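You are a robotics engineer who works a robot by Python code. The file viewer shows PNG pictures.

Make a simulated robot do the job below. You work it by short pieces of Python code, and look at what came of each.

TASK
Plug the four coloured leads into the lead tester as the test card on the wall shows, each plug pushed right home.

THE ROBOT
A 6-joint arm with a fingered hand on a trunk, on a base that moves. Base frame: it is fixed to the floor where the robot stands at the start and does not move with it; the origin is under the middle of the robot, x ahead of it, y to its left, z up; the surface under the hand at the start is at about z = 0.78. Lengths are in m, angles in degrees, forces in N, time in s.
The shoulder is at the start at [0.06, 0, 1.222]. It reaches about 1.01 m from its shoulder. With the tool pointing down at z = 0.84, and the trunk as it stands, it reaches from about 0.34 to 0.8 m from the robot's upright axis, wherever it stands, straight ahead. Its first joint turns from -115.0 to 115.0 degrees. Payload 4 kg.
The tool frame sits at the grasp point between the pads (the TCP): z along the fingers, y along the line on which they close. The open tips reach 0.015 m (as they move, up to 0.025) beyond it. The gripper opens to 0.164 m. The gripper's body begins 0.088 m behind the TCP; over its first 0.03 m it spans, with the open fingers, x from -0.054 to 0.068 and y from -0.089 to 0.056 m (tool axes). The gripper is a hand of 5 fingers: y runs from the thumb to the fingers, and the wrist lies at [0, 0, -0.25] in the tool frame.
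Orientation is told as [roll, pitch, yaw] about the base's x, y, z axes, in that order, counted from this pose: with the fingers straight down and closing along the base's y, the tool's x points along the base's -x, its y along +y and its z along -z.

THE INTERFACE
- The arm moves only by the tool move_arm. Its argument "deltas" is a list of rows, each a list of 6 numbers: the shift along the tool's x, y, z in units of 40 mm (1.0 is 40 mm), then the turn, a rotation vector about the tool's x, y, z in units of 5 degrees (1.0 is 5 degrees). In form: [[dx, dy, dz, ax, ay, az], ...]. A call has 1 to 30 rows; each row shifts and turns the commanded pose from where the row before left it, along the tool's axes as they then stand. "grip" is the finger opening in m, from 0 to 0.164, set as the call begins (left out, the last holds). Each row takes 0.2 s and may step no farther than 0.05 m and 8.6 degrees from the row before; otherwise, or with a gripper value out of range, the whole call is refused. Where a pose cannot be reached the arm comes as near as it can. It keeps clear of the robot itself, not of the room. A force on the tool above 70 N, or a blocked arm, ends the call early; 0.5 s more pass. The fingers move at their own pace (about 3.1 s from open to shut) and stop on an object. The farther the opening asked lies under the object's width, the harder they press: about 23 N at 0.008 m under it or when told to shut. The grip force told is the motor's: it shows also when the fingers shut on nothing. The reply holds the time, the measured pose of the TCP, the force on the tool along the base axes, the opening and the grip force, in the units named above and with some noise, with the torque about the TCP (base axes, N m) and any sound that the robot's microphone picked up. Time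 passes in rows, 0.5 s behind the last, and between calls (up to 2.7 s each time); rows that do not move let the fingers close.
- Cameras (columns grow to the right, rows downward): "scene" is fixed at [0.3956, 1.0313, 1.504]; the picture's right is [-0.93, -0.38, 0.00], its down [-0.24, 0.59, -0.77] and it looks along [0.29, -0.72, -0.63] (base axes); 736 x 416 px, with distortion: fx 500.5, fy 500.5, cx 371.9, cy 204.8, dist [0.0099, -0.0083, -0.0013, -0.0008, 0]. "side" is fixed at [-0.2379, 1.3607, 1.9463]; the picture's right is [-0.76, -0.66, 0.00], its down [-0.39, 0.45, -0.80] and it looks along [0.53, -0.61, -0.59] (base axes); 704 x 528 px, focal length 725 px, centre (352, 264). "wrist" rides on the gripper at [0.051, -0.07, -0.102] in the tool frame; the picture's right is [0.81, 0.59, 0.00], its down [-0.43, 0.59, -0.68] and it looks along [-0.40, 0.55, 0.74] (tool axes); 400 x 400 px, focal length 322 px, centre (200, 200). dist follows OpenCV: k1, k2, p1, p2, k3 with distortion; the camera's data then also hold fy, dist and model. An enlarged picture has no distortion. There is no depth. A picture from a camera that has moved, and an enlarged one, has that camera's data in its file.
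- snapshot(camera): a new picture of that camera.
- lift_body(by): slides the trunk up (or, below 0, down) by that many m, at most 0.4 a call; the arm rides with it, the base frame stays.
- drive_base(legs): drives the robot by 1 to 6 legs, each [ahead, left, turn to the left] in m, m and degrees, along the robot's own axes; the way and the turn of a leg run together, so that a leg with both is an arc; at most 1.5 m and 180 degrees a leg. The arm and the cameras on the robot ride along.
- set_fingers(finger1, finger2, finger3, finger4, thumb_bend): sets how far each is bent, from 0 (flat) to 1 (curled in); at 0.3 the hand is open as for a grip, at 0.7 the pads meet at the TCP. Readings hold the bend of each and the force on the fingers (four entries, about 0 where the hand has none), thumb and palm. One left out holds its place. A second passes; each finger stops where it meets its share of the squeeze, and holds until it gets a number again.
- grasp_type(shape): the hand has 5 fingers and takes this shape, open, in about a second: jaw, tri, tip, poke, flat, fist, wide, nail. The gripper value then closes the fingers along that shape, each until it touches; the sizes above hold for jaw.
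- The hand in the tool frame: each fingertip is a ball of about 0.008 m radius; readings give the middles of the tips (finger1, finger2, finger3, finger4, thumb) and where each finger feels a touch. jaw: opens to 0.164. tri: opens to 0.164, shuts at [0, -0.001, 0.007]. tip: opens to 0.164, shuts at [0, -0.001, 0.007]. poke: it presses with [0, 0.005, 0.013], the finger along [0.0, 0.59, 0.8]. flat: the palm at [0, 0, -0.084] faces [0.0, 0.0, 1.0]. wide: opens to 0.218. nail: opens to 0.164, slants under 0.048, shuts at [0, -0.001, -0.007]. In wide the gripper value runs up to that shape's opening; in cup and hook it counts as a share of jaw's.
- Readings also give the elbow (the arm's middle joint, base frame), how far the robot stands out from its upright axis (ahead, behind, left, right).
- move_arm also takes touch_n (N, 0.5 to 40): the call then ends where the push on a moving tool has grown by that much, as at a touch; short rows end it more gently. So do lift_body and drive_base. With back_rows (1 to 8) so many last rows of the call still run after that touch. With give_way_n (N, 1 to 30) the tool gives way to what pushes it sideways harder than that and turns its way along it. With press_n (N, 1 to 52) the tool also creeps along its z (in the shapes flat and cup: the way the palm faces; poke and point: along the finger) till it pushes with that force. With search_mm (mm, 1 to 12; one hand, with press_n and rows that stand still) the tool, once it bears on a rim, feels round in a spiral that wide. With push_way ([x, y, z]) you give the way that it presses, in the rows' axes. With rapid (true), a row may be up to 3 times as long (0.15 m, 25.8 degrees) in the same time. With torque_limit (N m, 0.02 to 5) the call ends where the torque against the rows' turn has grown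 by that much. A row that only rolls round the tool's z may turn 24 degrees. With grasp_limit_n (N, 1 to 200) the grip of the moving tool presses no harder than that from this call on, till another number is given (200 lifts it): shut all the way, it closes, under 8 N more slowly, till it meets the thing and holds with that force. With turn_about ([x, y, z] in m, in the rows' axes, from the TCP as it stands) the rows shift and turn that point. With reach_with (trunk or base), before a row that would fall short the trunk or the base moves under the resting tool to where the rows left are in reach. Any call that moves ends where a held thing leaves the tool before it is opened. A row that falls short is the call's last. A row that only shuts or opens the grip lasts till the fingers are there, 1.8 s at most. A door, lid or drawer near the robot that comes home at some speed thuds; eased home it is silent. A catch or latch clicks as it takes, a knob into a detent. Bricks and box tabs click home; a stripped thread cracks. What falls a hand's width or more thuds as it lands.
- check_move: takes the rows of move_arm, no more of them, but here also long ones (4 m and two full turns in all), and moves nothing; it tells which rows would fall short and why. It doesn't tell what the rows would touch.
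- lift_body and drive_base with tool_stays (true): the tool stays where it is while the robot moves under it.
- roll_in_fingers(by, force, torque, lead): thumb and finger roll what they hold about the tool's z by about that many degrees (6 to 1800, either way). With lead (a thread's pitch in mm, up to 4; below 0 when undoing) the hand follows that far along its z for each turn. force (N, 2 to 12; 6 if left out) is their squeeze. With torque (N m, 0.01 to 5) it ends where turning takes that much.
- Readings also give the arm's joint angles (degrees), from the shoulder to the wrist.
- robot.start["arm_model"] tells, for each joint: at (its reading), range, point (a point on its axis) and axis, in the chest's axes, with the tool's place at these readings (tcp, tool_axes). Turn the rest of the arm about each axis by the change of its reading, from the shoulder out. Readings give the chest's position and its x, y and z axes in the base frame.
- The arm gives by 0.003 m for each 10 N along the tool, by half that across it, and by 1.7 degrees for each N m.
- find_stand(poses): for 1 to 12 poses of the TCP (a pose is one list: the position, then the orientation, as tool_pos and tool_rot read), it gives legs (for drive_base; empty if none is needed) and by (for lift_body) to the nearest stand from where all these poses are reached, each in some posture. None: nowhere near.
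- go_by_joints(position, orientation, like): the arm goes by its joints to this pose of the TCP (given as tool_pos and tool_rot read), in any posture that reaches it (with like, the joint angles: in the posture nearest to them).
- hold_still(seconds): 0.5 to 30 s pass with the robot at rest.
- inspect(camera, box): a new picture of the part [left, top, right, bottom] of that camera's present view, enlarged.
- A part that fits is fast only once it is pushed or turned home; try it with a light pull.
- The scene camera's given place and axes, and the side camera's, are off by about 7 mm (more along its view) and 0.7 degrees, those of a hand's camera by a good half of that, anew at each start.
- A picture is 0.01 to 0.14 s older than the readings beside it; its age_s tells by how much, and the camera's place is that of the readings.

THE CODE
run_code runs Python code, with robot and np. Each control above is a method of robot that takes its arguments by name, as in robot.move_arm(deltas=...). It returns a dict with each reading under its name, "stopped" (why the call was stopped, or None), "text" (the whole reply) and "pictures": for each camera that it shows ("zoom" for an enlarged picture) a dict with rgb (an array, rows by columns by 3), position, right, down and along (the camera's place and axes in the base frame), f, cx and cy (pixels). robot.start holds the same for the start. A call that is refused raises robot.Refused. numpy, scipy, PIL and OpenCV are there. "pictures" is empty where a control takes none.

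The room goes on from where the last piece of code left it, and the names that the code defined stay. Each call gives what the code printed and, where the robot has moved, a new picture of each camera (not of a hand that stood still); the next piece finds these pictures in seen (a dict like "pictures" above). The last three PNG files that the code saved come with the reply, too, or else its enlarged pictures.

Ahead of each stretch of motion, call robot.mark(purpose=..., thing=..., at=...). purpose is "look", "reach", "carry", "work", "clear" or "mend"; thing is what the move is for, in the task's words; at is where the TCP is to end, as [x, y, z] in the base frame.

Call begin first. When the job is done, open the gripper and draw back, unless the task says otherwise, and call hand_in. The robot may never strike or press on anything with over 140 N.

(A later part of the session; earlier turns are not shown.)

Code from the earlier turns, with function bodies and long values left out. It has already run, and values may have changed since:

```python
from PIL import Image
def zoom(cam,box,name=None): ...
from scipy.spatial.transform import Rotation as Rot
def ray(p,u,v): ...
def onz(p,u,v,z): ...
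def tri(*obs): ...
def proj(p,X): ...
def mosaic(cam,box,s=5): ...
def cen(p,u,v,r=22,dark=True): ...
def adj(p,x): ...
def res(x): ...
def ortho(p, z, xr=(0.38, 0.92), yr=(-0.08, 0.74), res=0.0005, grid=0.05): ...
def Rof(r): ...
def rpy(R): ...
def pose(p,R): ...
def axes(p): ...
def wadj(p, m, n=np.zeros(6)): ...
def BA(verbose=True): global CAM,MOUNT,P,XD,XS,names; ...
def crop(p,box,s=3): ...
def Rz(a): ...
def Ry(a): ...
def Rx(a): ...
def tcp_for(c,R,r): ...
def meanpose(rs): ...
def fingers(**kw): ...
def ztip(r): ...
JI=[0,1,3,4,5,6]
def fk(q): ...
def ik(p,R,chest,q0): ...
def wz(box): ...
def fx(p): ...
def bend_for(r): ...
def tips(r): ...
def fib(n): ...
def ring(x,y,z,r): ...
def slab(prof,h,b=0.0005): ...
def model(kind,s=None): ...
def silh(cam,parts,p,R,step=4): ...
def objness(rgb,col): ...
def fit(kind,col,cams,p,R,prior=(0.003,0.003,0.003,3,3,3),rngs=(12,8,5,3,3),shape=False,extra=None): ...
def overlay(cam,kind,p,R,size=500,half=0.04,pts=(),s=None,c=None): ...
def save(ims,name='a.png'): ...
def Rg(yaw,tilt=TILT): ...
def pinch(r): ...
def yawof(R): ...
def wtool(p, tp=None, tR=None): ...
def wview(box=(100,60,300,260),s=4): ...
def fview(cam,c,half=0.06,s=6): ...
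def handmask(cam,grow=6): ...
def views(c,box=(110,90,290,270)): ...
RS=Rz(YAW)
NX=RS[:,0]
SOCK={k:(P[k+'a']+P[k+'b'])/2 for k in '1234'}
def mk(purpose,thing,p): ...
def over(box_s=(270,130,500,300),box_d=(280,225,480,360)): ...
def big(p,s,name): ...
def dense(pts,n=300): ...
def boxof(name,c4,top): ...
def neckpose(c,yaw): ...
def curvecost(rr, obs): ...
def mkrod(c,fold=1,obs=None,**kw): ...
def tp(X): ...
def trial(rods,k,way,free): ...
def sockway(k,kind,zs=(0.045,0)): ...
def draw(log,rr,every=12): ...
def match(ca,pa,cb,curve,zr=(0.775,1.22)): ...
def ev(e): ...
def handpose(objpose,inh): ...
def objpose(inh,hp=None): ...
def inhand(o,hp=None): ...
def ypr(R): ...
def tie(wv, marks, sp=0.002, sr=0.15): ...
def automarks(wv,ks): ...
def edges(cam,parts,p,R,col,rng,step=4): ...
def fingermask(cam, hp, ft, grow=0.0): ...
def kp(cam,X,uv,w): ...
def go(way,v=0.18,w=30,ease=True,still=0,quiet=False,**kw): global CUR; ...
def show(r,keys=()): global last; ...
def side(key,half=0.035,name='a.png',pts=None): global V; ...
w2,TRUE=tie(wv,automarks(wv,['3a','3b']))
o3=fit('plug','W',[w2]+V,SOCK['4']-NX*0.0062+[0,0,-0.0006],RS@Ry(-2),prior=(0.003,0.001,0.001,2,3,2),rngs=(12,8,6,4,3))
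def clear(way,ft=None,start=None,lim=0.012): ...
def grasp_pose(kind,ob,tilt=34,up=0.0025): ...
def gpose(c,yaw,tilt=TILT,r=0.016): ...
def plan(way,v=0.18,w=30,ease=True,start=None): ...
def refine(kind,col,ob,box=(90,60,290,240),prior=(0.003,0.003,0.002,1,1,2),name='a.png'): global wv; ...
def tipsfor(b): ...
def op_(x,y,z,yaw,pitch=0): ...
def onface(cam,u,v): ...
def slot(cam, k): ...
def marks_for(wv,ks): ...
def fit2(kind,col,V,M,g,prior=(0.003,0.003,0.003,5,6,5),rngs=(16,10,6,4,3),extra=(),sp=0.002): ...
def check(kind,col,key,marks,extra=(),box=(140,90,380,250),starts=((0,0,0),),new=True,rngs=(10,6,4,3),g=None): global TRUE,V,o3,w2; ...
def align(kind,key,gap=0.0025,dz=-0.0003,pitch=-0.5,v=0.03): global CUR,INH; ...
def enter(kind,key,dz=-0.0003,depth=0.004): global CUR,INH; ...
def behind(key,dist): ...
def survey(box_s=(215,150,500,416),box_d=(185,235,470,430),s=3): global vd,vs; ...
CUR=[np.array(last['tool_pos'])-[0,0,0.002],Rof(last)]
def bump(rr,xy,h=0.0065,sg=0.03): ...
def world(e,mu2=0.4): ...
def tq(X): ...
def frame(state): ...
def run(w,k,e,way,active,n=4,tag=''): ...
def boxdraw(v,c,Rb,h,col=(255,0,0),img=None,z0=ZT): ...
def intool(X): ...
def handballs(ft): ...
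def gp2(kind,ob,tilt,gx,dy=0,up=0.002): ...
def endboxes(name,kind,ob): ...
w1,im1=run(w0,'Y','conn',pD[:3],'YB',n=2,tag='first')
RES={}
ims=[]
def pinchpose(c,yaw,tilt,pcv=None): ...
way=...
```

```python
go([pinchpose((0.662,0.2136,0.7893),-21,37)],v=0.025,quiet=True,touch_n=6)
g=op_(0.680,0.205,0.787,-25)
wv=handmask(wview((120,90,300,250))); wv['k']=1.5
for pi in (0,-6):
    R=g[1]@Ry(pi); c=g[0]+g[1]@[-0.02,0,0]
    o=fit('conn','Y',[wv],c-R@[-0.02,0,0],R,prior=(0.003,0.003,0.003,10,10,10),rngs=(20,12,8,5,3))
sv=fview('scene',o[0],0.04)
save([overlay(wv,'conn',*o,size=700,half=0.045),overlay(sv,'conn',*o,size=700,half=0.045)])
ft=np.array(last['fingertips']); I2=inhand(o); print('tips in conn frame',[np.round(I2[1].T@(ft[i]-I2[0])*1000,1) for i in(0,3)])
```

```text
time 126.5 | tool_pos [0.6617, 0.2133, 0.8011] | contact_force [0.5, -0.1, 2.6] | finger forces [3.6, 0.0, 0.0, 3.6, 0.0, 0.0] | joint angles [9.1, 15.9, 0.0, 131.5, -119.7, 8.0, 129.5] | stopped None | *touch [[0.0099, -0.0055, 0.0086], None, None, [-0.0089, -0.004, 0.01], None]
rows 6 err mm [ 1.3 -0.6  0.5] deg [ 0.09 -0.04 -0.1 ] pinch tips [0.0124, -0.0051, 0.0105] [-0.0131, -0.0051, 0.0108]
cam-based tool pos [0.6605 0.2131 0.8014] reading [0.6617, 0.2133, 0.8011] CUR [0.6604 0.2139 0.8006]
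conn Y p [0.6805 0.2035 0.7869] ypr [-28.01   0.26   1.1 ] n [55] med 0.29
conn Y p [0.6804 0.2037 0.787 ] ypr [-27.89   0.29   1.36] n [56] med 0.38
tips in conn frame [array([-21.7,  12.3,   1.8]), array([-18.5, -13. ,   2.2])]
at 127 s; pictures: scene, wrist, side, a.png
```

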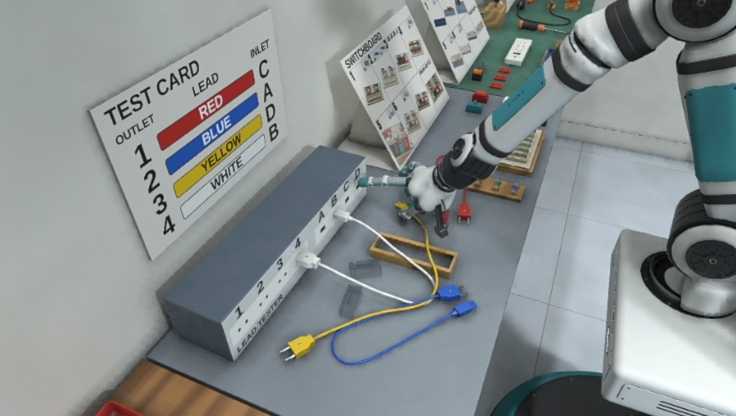

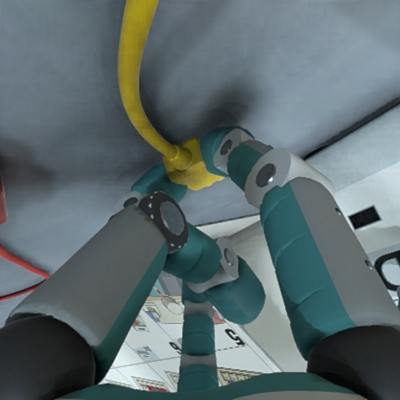

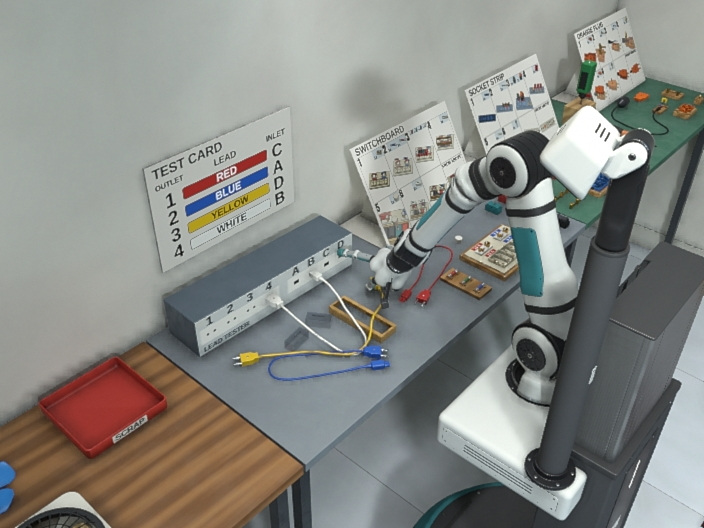

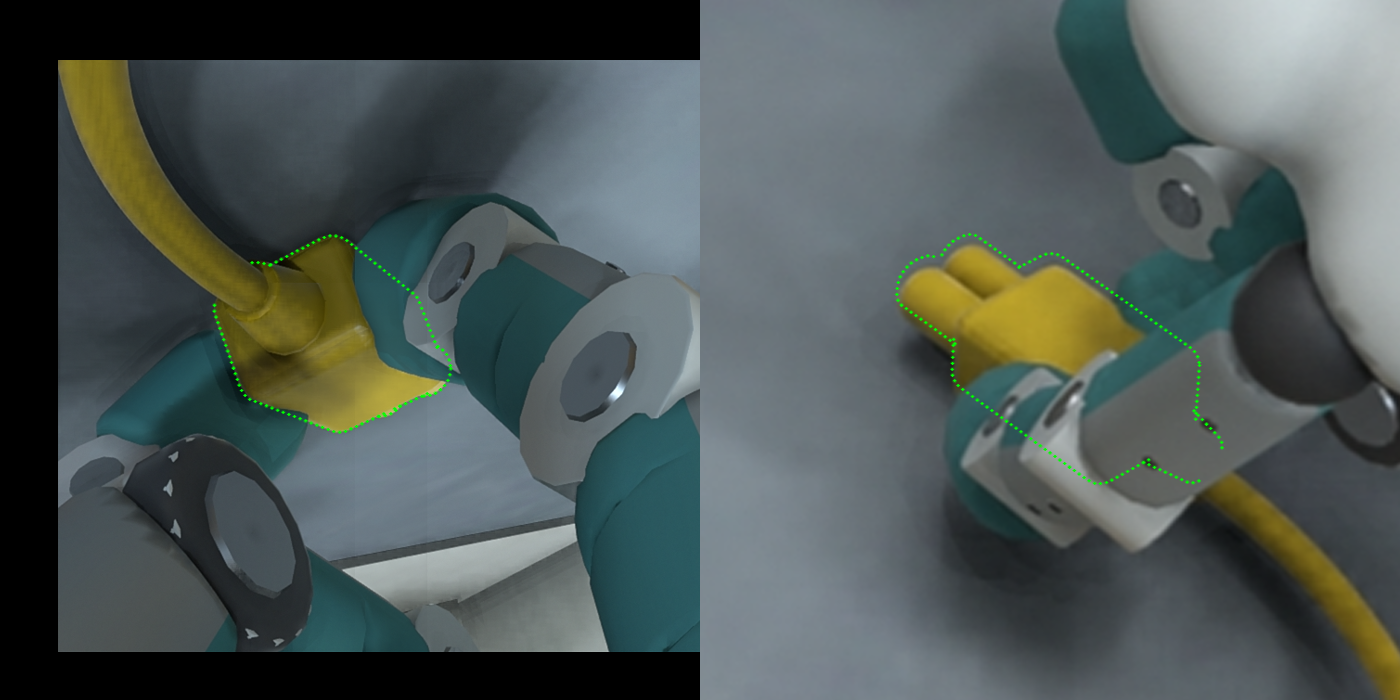

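```python
fingers(finger1=0.72,finger4=0.72,finger3=0.0)
wv=handmask(wview((120,90,300,250))); wv['k']=1.5
o=fit('conn','Y',[wv],*o,prior=(0.003,0.003,0.003,10,10,10),rngs=(20,12,8,5,3))
sv=fview('scene',o[0],0.04)
save([overlay(wv,'conn',*o,size=700,half=0.045),overlay(sv,'conn',*o,size=700,half=0.045)])
ft=np.array(last['fingertips']); I2=inhand(o); print('tips in conn frame',[np.round(I2[1].T@(ft[i]-I2[0])*1000,1) for i in(0,3)])
```

```text
time 127.7 | tool_pos [0.66, 0.2132, 0.8007] | contact_force [0.3, 0.0, 0.2] | opening 0.0434 | gripper_force 4.9 | bend [0.66, 0.02, 0.14, 0.66, 1.0] | finger forces [4.8, 0.1, 0.0, 4.7, 0.1, 0.0] | fingertips [[0.0134, -0.0028, 0.0084], [0.0693, 0.0952, -0.0112], [-0.0648, 0.0895, -0.0061], [-0.0131, -0.0029, 0.0093], [0.0002, 0.0283, -0.0408]] | stopped None | *mean force [0.32, 0.3, 0.61] | *touch [[0.0102, -0.0026, 0.0097], None, None, [-0.0089, -0.003, 0.0098], None]
cam-based tool pos [0.6605 0.2128 0.8007] reading [0.66, 0.2132, 0.8007] CUR [0.6604 0.2139 0.8006]
conn Y p [0.6818 0.2028 0.788 ] ypr [-28.56   0.68   2.38] n [55] med 0.32
tips in conn frame [array([-23.1,  13.3,   3.4]), array([-19.1, -12.9,   3.7])]
at 128 s; pictures: scene, wrist, side, a.png
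```

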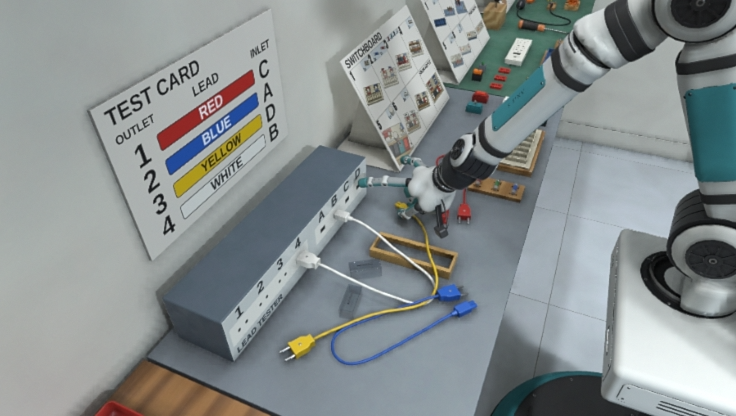

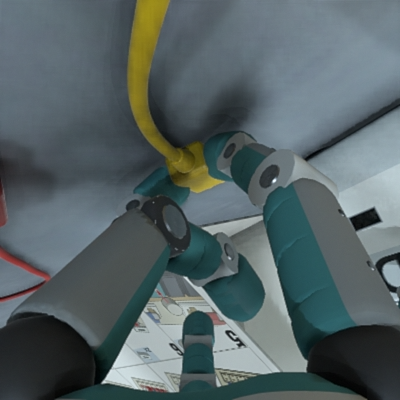

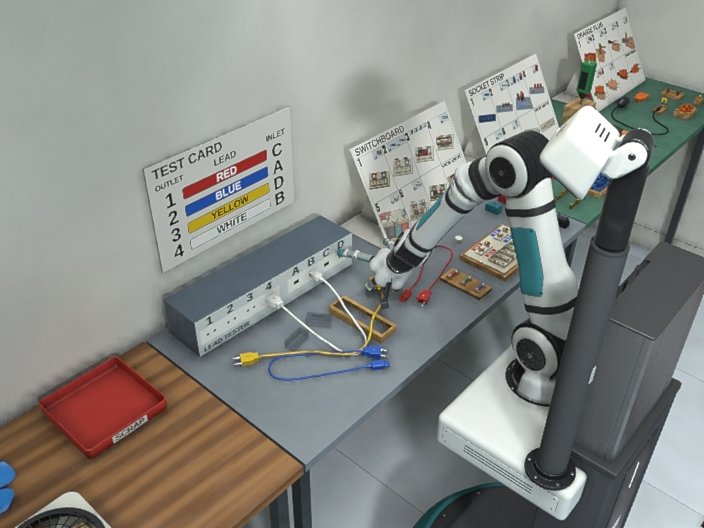

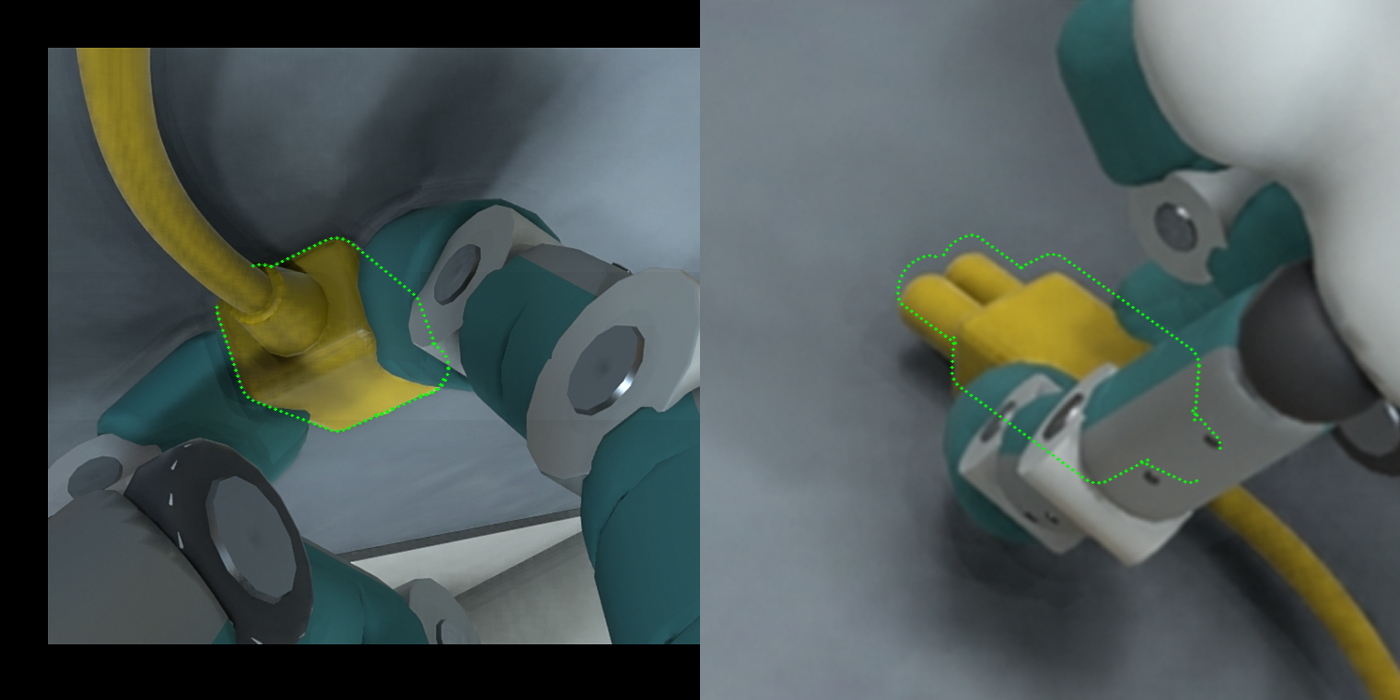

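```python
INH=inhand(o)
so=(SOCK['D']-NX*0.021+[0,0,0.001],RS@Ry(-1))
way=[handpose(q,INH) for q in (op_(0.686,0.207,0.825,-25,-6),op_(0.72,0.222,0.84,-11,-5),so)]
clear(way)
mk('carry','yellow lead connector to inlet D',way[-1][0])
go(way,v=0.08,w=22)
check('conn','Y','D',['C'],starts=[(0,0,0),(0,-6,0),(0,-12,0)])
```

```text
clearance mm {'table/f1': 7.9, 'table/f4': 7.4}
would fall short: row 6, 7, 8, 10 (row 6: joint 4 at its end (1 is at the shoulder); short by 0.006 m and 2.0 degrees; another posture of the arm reaches the last pose; with reach_with the robot looks for a place from which the rows are in reach)
fingertips at the last pose, as now bent (base frame): [[0.731, 0.243, 0.837], [0.79, 0.306, 0.912], [0.799, 0.173, 0.91], [0.733, 0.217, 0.839], [0.725, 0.232, 0.896]]
Traceback (most recent call last):
  File "code107", line 7, in <module>
    go(way,v=0.08,w=22)
    ~~^^^^^^^^^^^^^^^^^
  File "code59", line 7, in go
    if 'every row is in reach' not in t: print(c['text']); raise Exception('reach')
                                                           ^^^^^^^^^^^^^^^^^^^^^^^^
Exception: reach
at 128 s; pictures: scene, wrist, side
```

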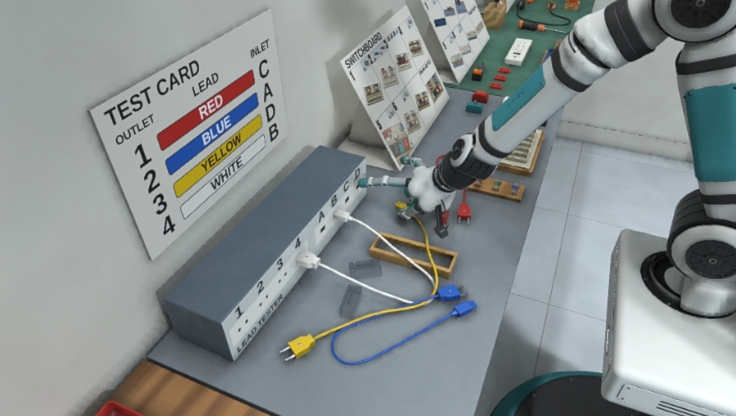

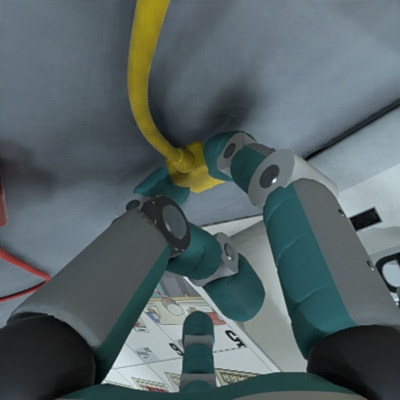

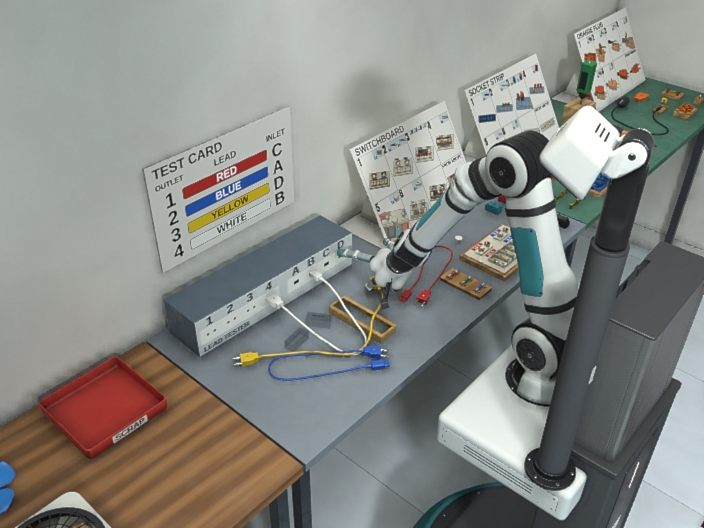

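```python
import types
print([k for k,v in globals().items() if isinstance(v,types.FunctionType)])
print(robot.start['arm_model'])
print({k:last[k] for k in last if k not in('text','pictures')})
```

```text
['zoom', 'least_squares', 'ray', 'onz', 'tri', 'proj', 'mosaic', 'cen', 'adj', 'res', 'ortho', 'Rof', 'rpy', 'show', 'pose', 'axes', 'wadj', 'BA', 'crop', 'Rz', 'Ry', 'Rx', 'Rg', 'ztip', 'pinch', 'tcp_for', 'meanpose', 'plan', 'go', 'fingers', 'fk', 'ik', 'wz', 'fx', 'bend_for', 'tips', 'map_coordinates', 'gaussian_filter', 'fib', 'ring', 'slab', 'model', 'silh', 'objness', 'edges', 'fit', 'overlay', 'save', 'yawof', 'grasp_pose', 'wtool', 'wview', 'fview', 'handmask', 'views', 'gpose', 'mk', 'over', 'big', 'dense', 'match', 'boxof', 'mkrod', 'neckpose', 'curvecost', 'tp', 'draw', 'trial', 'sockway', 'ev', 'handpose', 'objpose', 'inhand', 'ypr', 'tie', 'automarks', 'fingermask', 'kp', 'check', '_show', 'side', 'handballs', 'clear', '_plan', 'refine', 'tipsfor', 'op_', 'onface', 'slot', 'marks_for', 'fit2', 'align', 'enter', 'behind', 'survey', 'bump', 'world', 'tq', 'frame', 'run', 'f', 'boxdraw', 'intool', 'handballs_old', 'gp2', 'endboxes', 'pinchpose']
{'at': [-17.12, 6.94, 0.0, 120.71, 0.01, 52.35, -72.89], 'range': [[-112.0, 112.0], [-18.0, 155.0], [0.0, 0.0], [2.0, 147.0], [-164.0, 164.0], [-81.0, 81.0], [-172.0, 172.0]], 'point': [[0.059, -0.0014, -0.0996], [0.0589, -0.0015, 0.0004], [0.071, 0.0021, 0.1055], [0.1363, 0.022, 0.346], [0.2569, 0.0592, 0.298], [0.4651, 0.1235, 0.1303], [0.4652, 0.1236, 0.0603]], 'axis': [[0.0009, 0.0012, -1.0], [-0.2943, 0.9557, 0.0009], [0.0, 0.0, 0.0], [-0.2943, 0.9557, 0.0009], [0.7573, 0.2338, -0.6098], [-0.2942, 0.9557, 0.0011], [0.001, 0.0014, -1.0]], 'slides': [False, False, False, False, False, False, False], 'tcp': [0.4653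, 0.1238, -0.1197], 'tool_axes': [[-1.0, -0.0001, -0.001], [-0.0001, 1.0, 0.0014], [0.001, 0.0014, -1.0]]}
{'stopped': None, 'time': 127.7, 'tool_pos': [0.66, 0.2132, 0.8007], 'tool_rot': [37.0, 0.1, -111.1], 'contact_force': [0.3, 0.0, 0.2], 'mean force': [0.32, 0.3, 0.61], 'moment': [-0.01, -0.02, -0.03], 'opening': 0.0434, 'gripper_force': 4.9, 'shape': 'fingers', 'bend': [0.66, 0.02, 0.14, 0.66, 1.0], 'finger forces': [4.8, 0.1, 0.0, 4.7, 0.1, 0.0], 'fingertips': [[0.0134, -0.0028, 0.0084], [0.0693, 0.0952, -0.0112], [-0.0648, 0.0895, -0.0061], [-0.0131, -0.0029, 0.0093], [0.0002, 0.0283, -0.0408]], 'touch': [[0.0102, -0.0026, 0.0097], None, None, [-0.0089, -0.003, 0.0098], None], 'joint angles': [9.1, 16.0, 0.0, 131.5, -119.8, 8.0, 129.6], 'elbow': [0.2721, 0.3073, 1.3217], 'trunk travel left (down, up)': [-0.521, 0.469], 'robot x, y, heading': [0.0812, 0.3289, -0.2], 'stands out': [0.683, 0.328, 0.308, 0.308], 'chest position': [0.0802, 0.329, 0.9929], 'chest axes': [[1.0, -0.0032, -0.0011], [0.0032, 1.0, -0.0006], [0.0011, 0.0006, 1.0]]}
at 128 s; pictures: none, as the robot has not moved
```

```python
def jpath(way,start=None,q0=None,chest=None,n=10,pr=True):
    p,R=start or CUR; p=p.copy(); q=np.array(q0 if q0 is not None else last['joint angles'],float); ch=np.array(chest if chest is not None else last['chest position']); Q=[]
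    for row in plan(way,0.03,5,False,start):
        p=p+R@np.array(row[:3])*0.04; R=R@Rot.from_rotvec(np.radians(np.array(row[3:])*5)).as_matrix()
        q,e=ik(p,R,ch,q); Q.append(np.r_[q,e])
    Q=np.array(Q)
    if pr:
        for i in np.unique(np.linspace(0,len(Q)-1,n).astype(int)): print(np.round(Q[i,JI]).astype(int),'' if Q[i,7]<1e-3 else 'X')
    return Q
Q=jpath(way)
for tl in (37,34,31,28):
    for yw in (4,-3):
        for dist in (0.042,0.021):
            c=SOCK['D']-NX*dist; q,e=ik(*pinchpose(c,yw,tl),np.array(last['chest position']),[9,16,0,120,30,10,0]); print(tl,yw,dist,np.round(q[JI]))
```

```text
[   9   16  132 -120    9  130] 
[   8   13  133 -125   10  133] 
[   8   12  134 -131   12  137] 
[   9   11  134 -140   10  143] 
[   9   11  133 -150    8  150] 
[  10   11  132 -167    6  164] 
[  11   13  130 -205    5  198] 
[  12   14  127 -241    5  232] 
[  12   15  125 -274    6  262] 
[  13   18  120 -297   10  282] 
37 4 0.042 [ 14.  19. 119.  56.  13. -70.]
37 4 0.021 [ 13.  21. 115.  51.  13. -64.]
37 -3 0.042 [ 12.  18. 119.  41.   8. -48.]
37 -3 0.021 [ 11.  21. 115.  34.   9. -40.]
34 4 0.042 [ 13.  19. 116.  40.  15. -53.]
34 4 0.021 [ 13.  22. 112.  36.  16. -49.]
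34 -3 0.042 [ 11.  19. 117.  24.  11. -30.]
34 -3 0.021 [ 11.  21. 113.  20.  13. -27.]
31 4 0.042 [ 13.  20. 114.  28.  18. -42.]
31 4 0.021 [ 13.  23. 110.  26.  19. -39.]
31 -3 0.042 [ 11.  19. 115.  15.  16. -22.]
31 -3 0.021 [ 11.  22. 111.  14.  17. -20.]
28 4 0.042 [ 13.  21. 112.  21.  22. -34.]
28 4 0.021 [ 12.  24. 107.  19.  23. -32.]
28 -3 0.042 [ 11.  20. 112.  11.  20. -17.]
28 -3 0.021 [ 11.  23. 108.  10.  21. -16.]
at 128 s; pictures: none, as the robot has not moved
```

```python
way=[handpose(q,INH) for q in (op_(0.686,0.205,0.826,-28,0),op_(0.722,0.214,0.842,-25,2),op_(0.742,0.224,0.841,-14,2),so)]
clear(way); Q=jpath(way,n=14)
print(robot.check_move(deltas=plan(way,0.06,14))['text'].split('\n')[0], len(plan(way,0.06,14)))
```

```text
clearance mm {'table/f1': 8.6, 'table/f4': 8.0}
[   9   15  131 -111    8  121] 
[  8  14 131 -96   8 105] 
[  8  12 130 -81  10  90] 
[  7  12 128 -63  10  71] 
[  7  13 125 -51  11  59] 
[  7  14 122 -40  11  46] 
[  8  15 122 -32  10  35] 
[  8  15 121 -25   9  26] 
[  9  16 121 -12   9  10] 
[ 10  16 120   3   8  -7] 
[ 10  16 120  14   8 -20] 
[ 11  17 120  32   8 -41] 
[ 12  17 120  50   8 -62] 
[ 13  18 120  63  10 -78] 
every row is in reach 17
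at 128 s; pictures: scene, wrist, side
```

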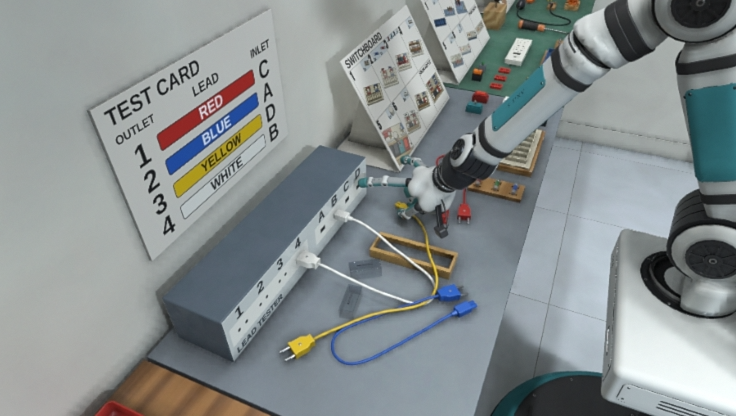

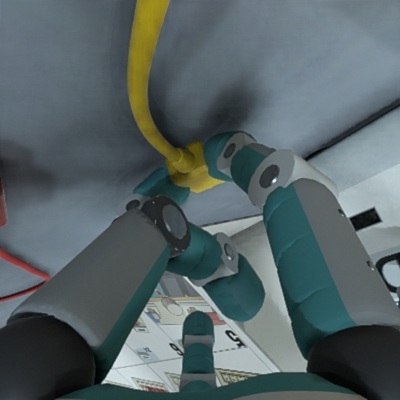

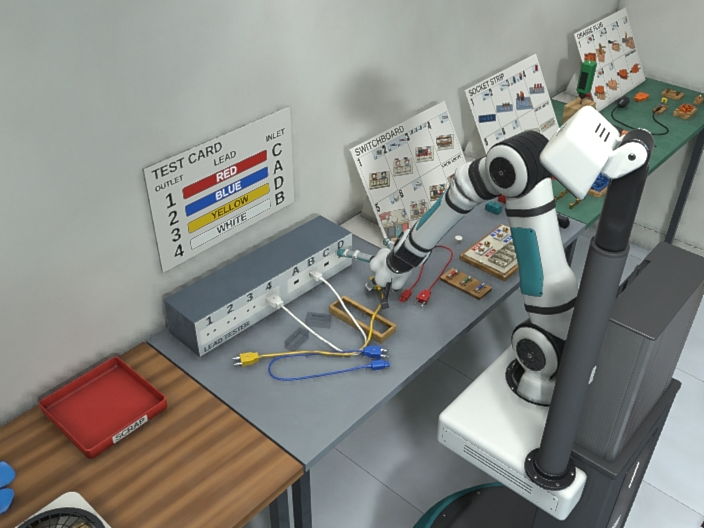

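```python
mk('carry','yellow lead connector to inlet D',way[-1][0])
go(way,v=0.06,w=14)
check('conn','Y','D',['C'],starts=[(0,0,0),(0,-6,0),(0,-12,0)])
```

```text
time 131.5 | tool_pos [0.7272, 0.2305, 0.8472] | contact_force [0.2, 0.5, -0.1] | finger forces [5.2, 0.0, 0.1, 5.1, 0.0, 0.0] | joint angles [13.2, 17.6, 0.0, 120.4, 65.1, 10.2, -80.1] | stopped None | *touch [[0.0104, -0.0029, 0.009], None, None, [-0.0086, -0.0031, 0.0092], None]
rows 17 err mm [-0.2  0.   0.5] deg [ 0.29 -0.12 -0.09] pinch tips [0.0134, -0.0028, 0.0084] [-0.0131, -0.0029, 0.0093]
cam-based tool pos [0.7277 0.2298 0.8478] reading [0.7272, 0.2305, 0.8472] CUR [0.7274 0.2305 0.8467]
(0, 0, 0) tip rel mm [-10.5   0.4  -0.3] [-0.6 -2.9  0.7] inl 110 [57, 38, 28] hand [-1.2  0.7 -2.2]
(0, -6, 0) tip rel mm [-10.5   0.5  -0.3] [-0.6 -3.   0.8] inl 110 [57, 38, 28] hand [-1.2  0.7 -2.1]
(0, -12, 0) tip rel mm [-12.5   5.3   4.1] [ 6.  -8.9  2.2] inl 53 [48, 38, 30] hand [-0.7  0.7 -2.4]
at 131 s; pictures: scene, wrist, side, a.png
```

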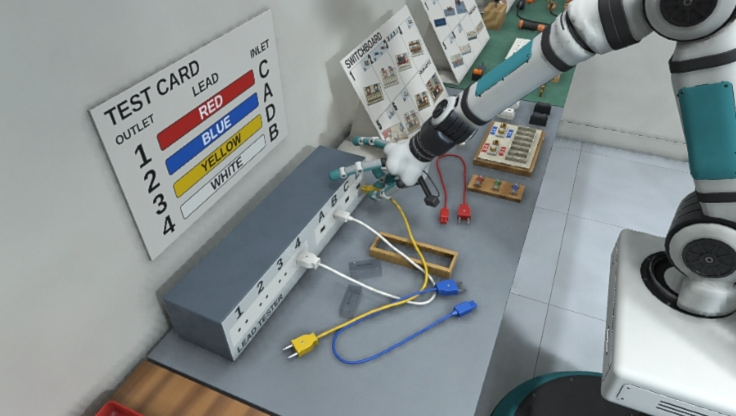

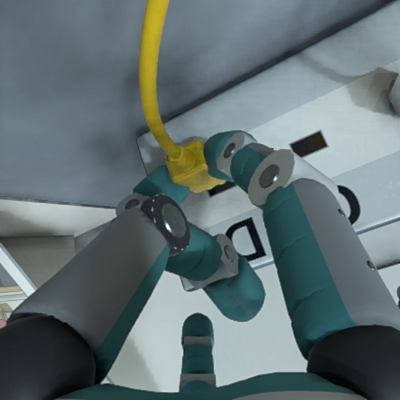

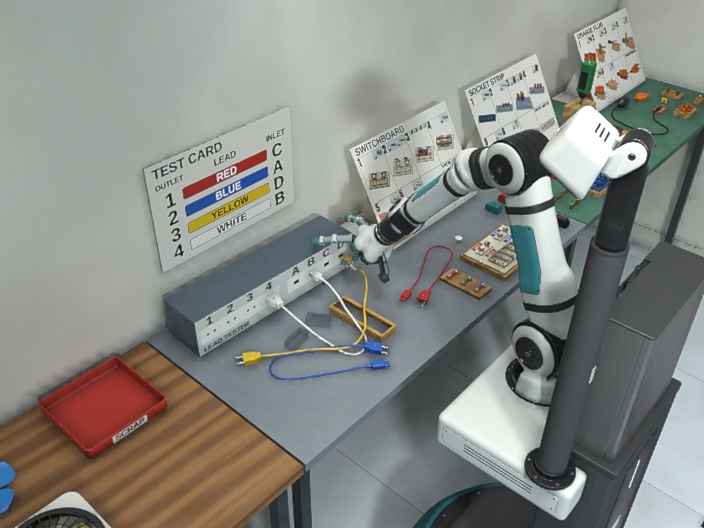

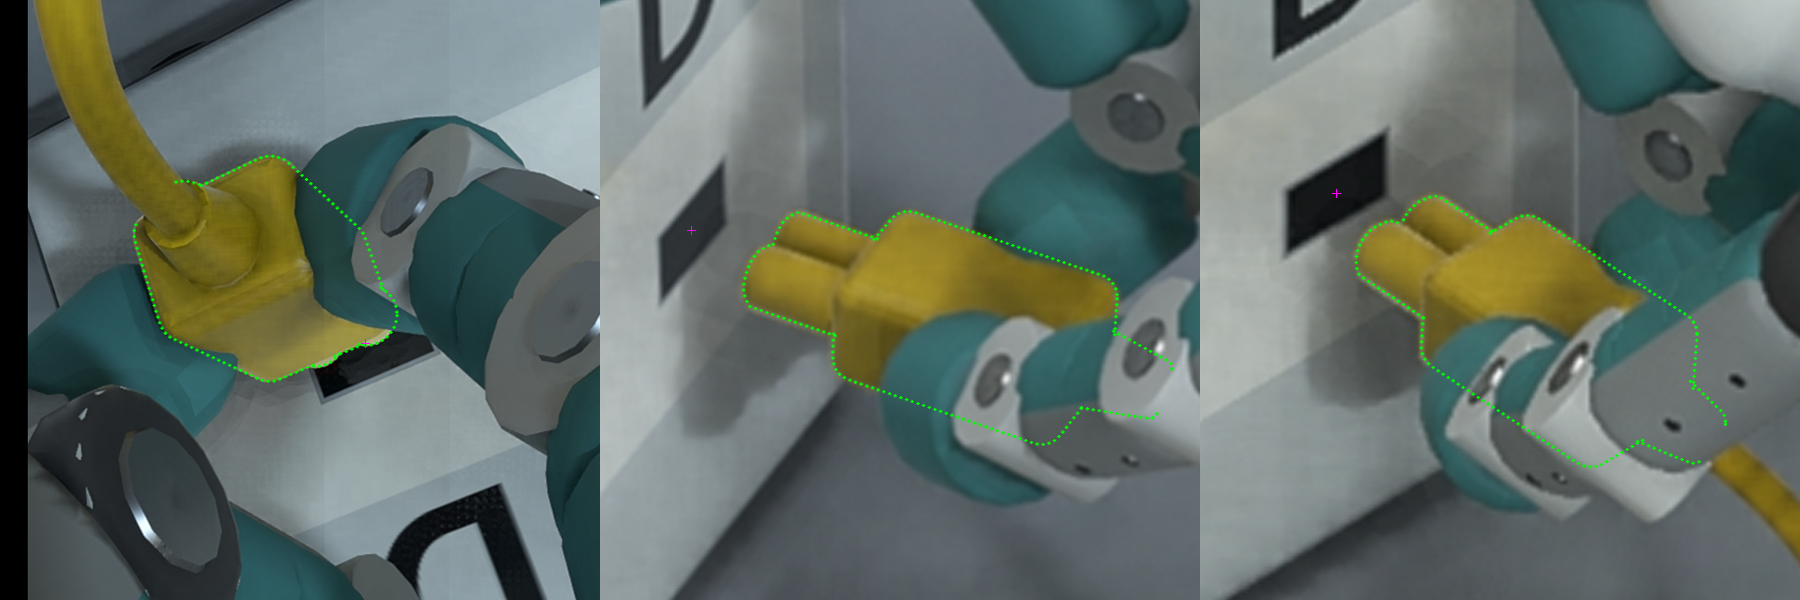

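```python
mk('work','yellow lead connector into inlet D',handpose((SOCK['D'],RS),INH)[0])
align('conn','D',pitch=0)
check('conn','Y','D',['C'])
```

```text
clearance mm {'tester/f4': 0.9, 'tester/th': 2.7, 'tester/f1': 5.2}
time 132.6 | tool_pos [0.7368, 0.2278, 0.8492] | contact_force [-0.5, 0.3, -0.7] | finger forces [5.3, 0.1, 0.0, 5.0, 0.0, 0.0] | joint angles [12.9, 18.8, 0.0, 116.7, 41.9, 12.7, -57.7] | stopped None | *touch [[0.0107, -0.0023, 0.0087], None, None, [-0.0089, -0.003, 0.0092], None]
rows 4 err mm [ 2.1 -2.2  2.8] deg [ 0.15 -0.21  0.02] pinch tips [0.0134, -0.0028, 0.0084] [-0.0129, -0.0043, 0.0086]
cam-based tool pos [0.7374 0.2266 0.8485] reading [0.7368, 0.2278, 0.8492] CUR [0.7347 0.23   0.8464]
(0, 0, 0) tip rel mm [-2.1 -1.2 -0.1] [-0.4 -0.4 -0.2] inl 117 [57, 39, 28] hand [-0.4 -0.8  0.4]
at 133 s; pictures: scene, wrist, side, a.png
```

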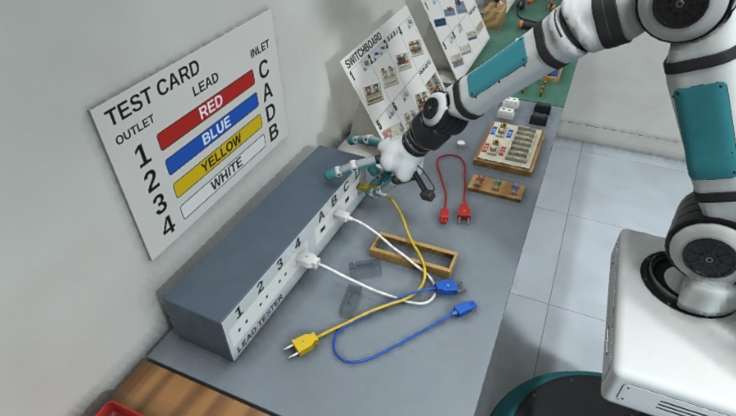

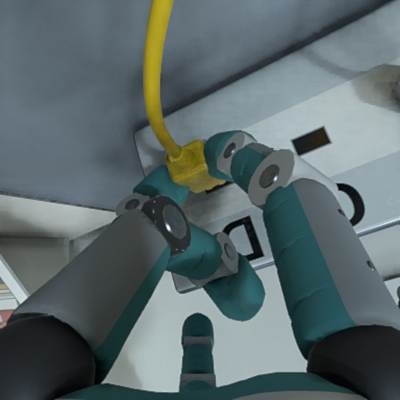

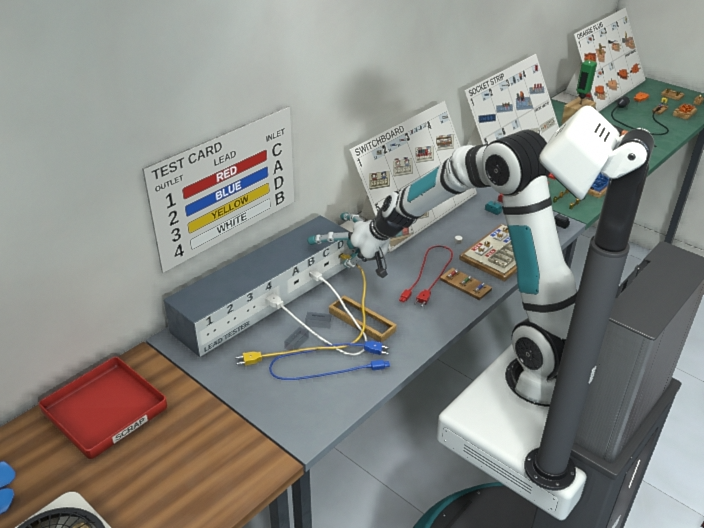

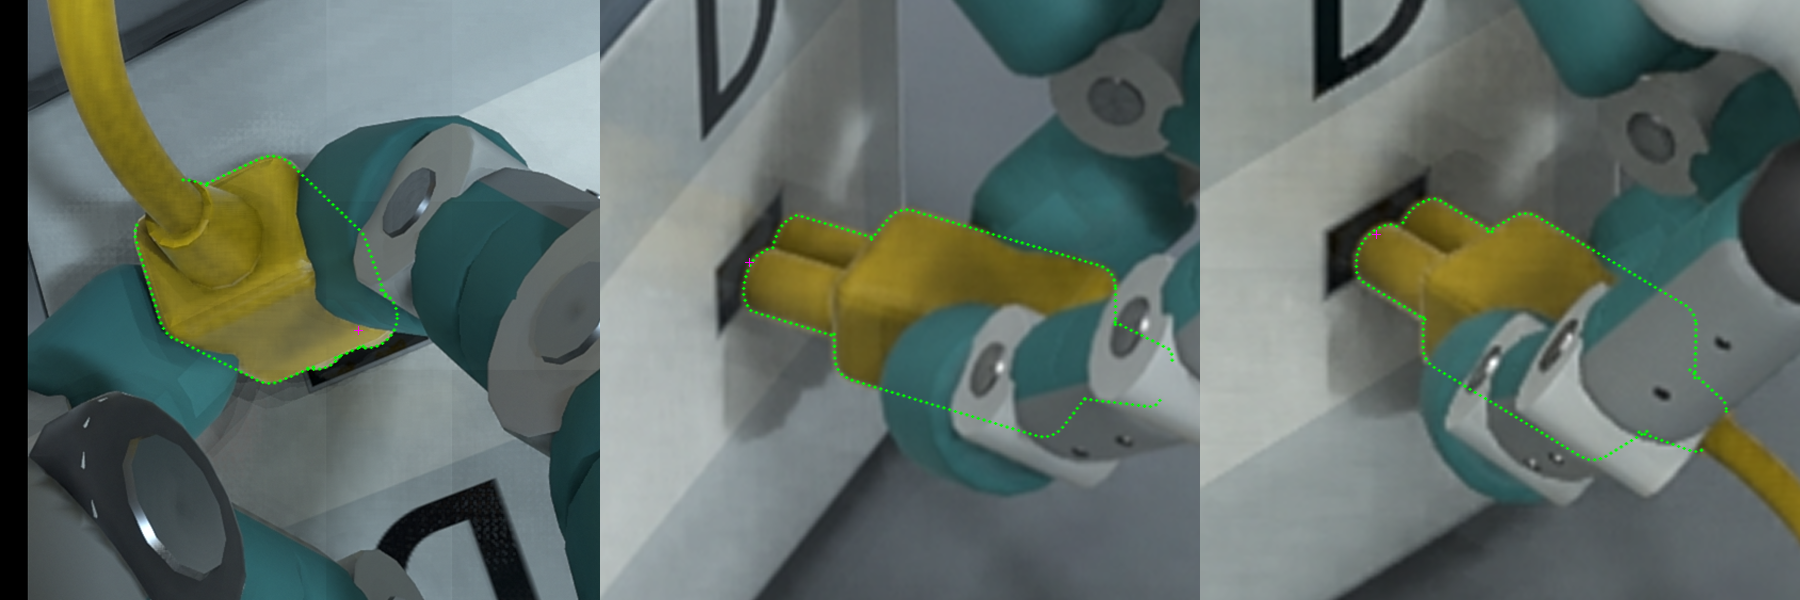

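```python
r=enter('conn','D',depth=0.0085)
print(r['text'][-300:])
check('conn','Y','D',['C'])
```

```text
time 134.5 | tool_pos [0.7449, 0.2292, 0.8501] | contact_force [-0.4, -0.3, -0.3] | finger forces [4.8, 0.0, 0.0, 5.0, 0.0, 0.1] | joint angles [12.5, 19.8, 0.0, 115.4, 40.1, 12.8, -55.5] | stopped stopped in row 6: the force on the tool changed by as much as was asked; the commanded pose now lies on the row's line, as far along as the tool got | *touch [[0.0101, -0.0039, 0.0091], None, None, [-0.0093, -0.0037, 0.0094], None]
rows 6 err mm [-0.1 -0.8  3.6] deg [ 0.16 -0.21 -0.08] pinch tips [0.0139, -0.0031, 0.0092] [-0.0129, -0.0043, 0.0086]
753, 0.328, 0.308, 0.308]
chest position: [0.0804, 0.3289, 0.9929]
chest axes: [[1.0, -0.0033, -0.0014], [0.0033, 1.0, -0.0005], [0.0014, 0.0005, 1.0]]
stopped in row 6: the force on the tool changed by as much as was asked; the commanded pose now lies on the row's line, as far along as the tool got
cam-based tool pos [0.7438 0.2295 0.8493] reading [0.7449, 0.2292, 0.8501] CUR [0.7424 0.2307 0.8477]
(0, 0, 0) tip rel mm [ 4.9 -0.4 -0.3] [-3.4 -1.3 -0.3] inl 67 [60, 32, 19] hand [ 0.2  0.3 -1.3]
at 134 s; pictures: scene, wrist, side, a.png
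```

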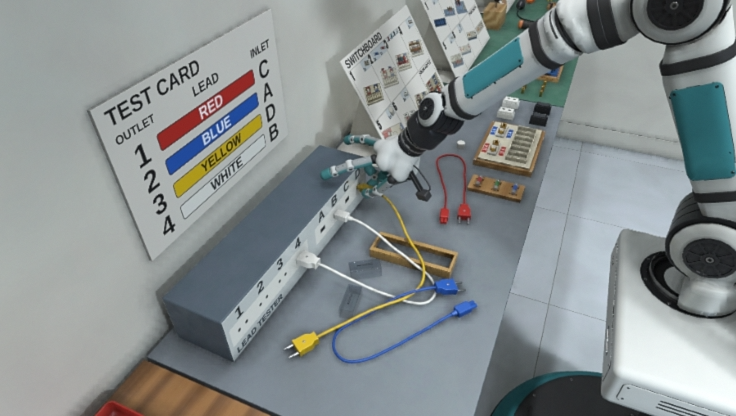

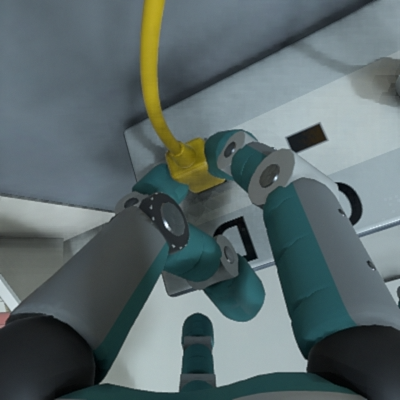

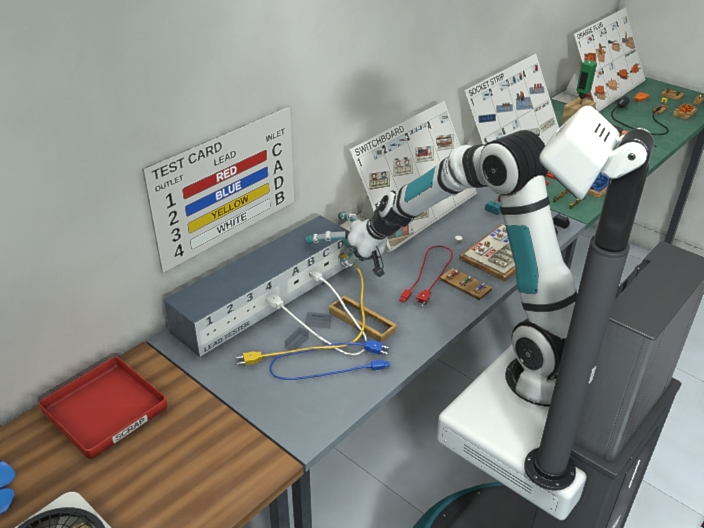

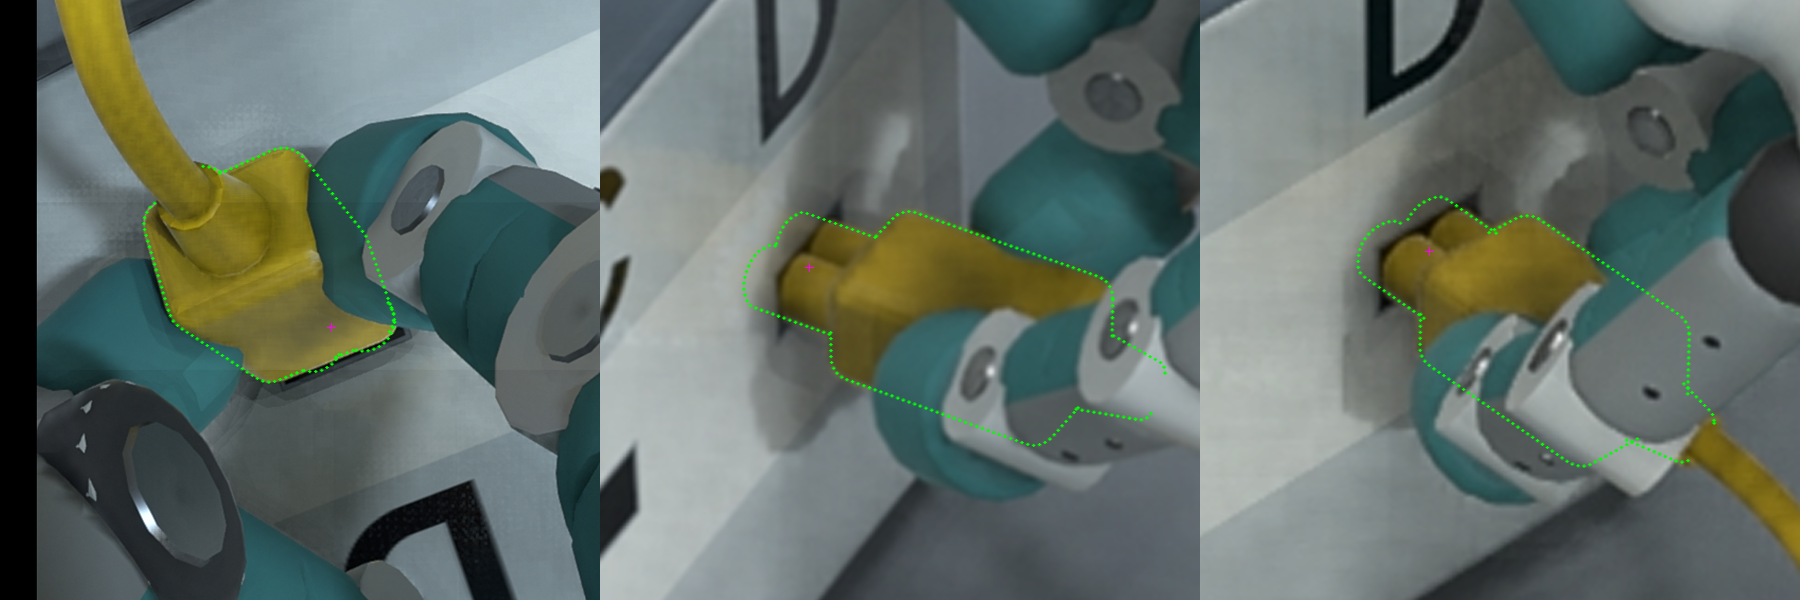

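```python
CUR=[TRUE[0].copy(),TRUE[1].copy()]
go([(CUR[0]+RS@[0.0065,-0.0016,0.0003],CUR[1])],v=0.01,ease=False,quiet=True,still=2)
check('conn','Y','D',['C'],g=o3)
```

```text
time 135.8 | tool_pos [0.748, 0.2278, 0.8485] | contact_force [-5.1, 1.5, 0.3] | finger forces [5.9, 0.0, 0.0, 5.0, 0.0, 0.1] | joint angles [12.7, 20.4, 0.0, 114.3, 39.0, 13.5, -54.6] | stopped None | *mean force [-4.28, 0.82, 0.18] | *touch [[0.0106, -0.0048, 0.0079], None, None, [-0.0079, -0.0048, 0.0084], None]
rows 6 err mm [-1.  -1.2  1.9] deg [ 0.17 -0.11  0.21] pinch tips [0.013, -0.004, 0.0092] [-0.0122, -0.0055, 0.0092]
cam-based tool pos [0.7479 0.2269 0.849 ] reading [0.748, 0.2278, 0.8485] CUR [0.749  0.229  0.8466]
(0, 0, 0) tip rel mm [-0.1  0.5  0.7] [-3.5  2.4 -1.5] inl 78 [59, 19, 24] hand [-1.1 -0.5 -0.3]
at 136 s; pictures: scene, wrist, side, a.png
```

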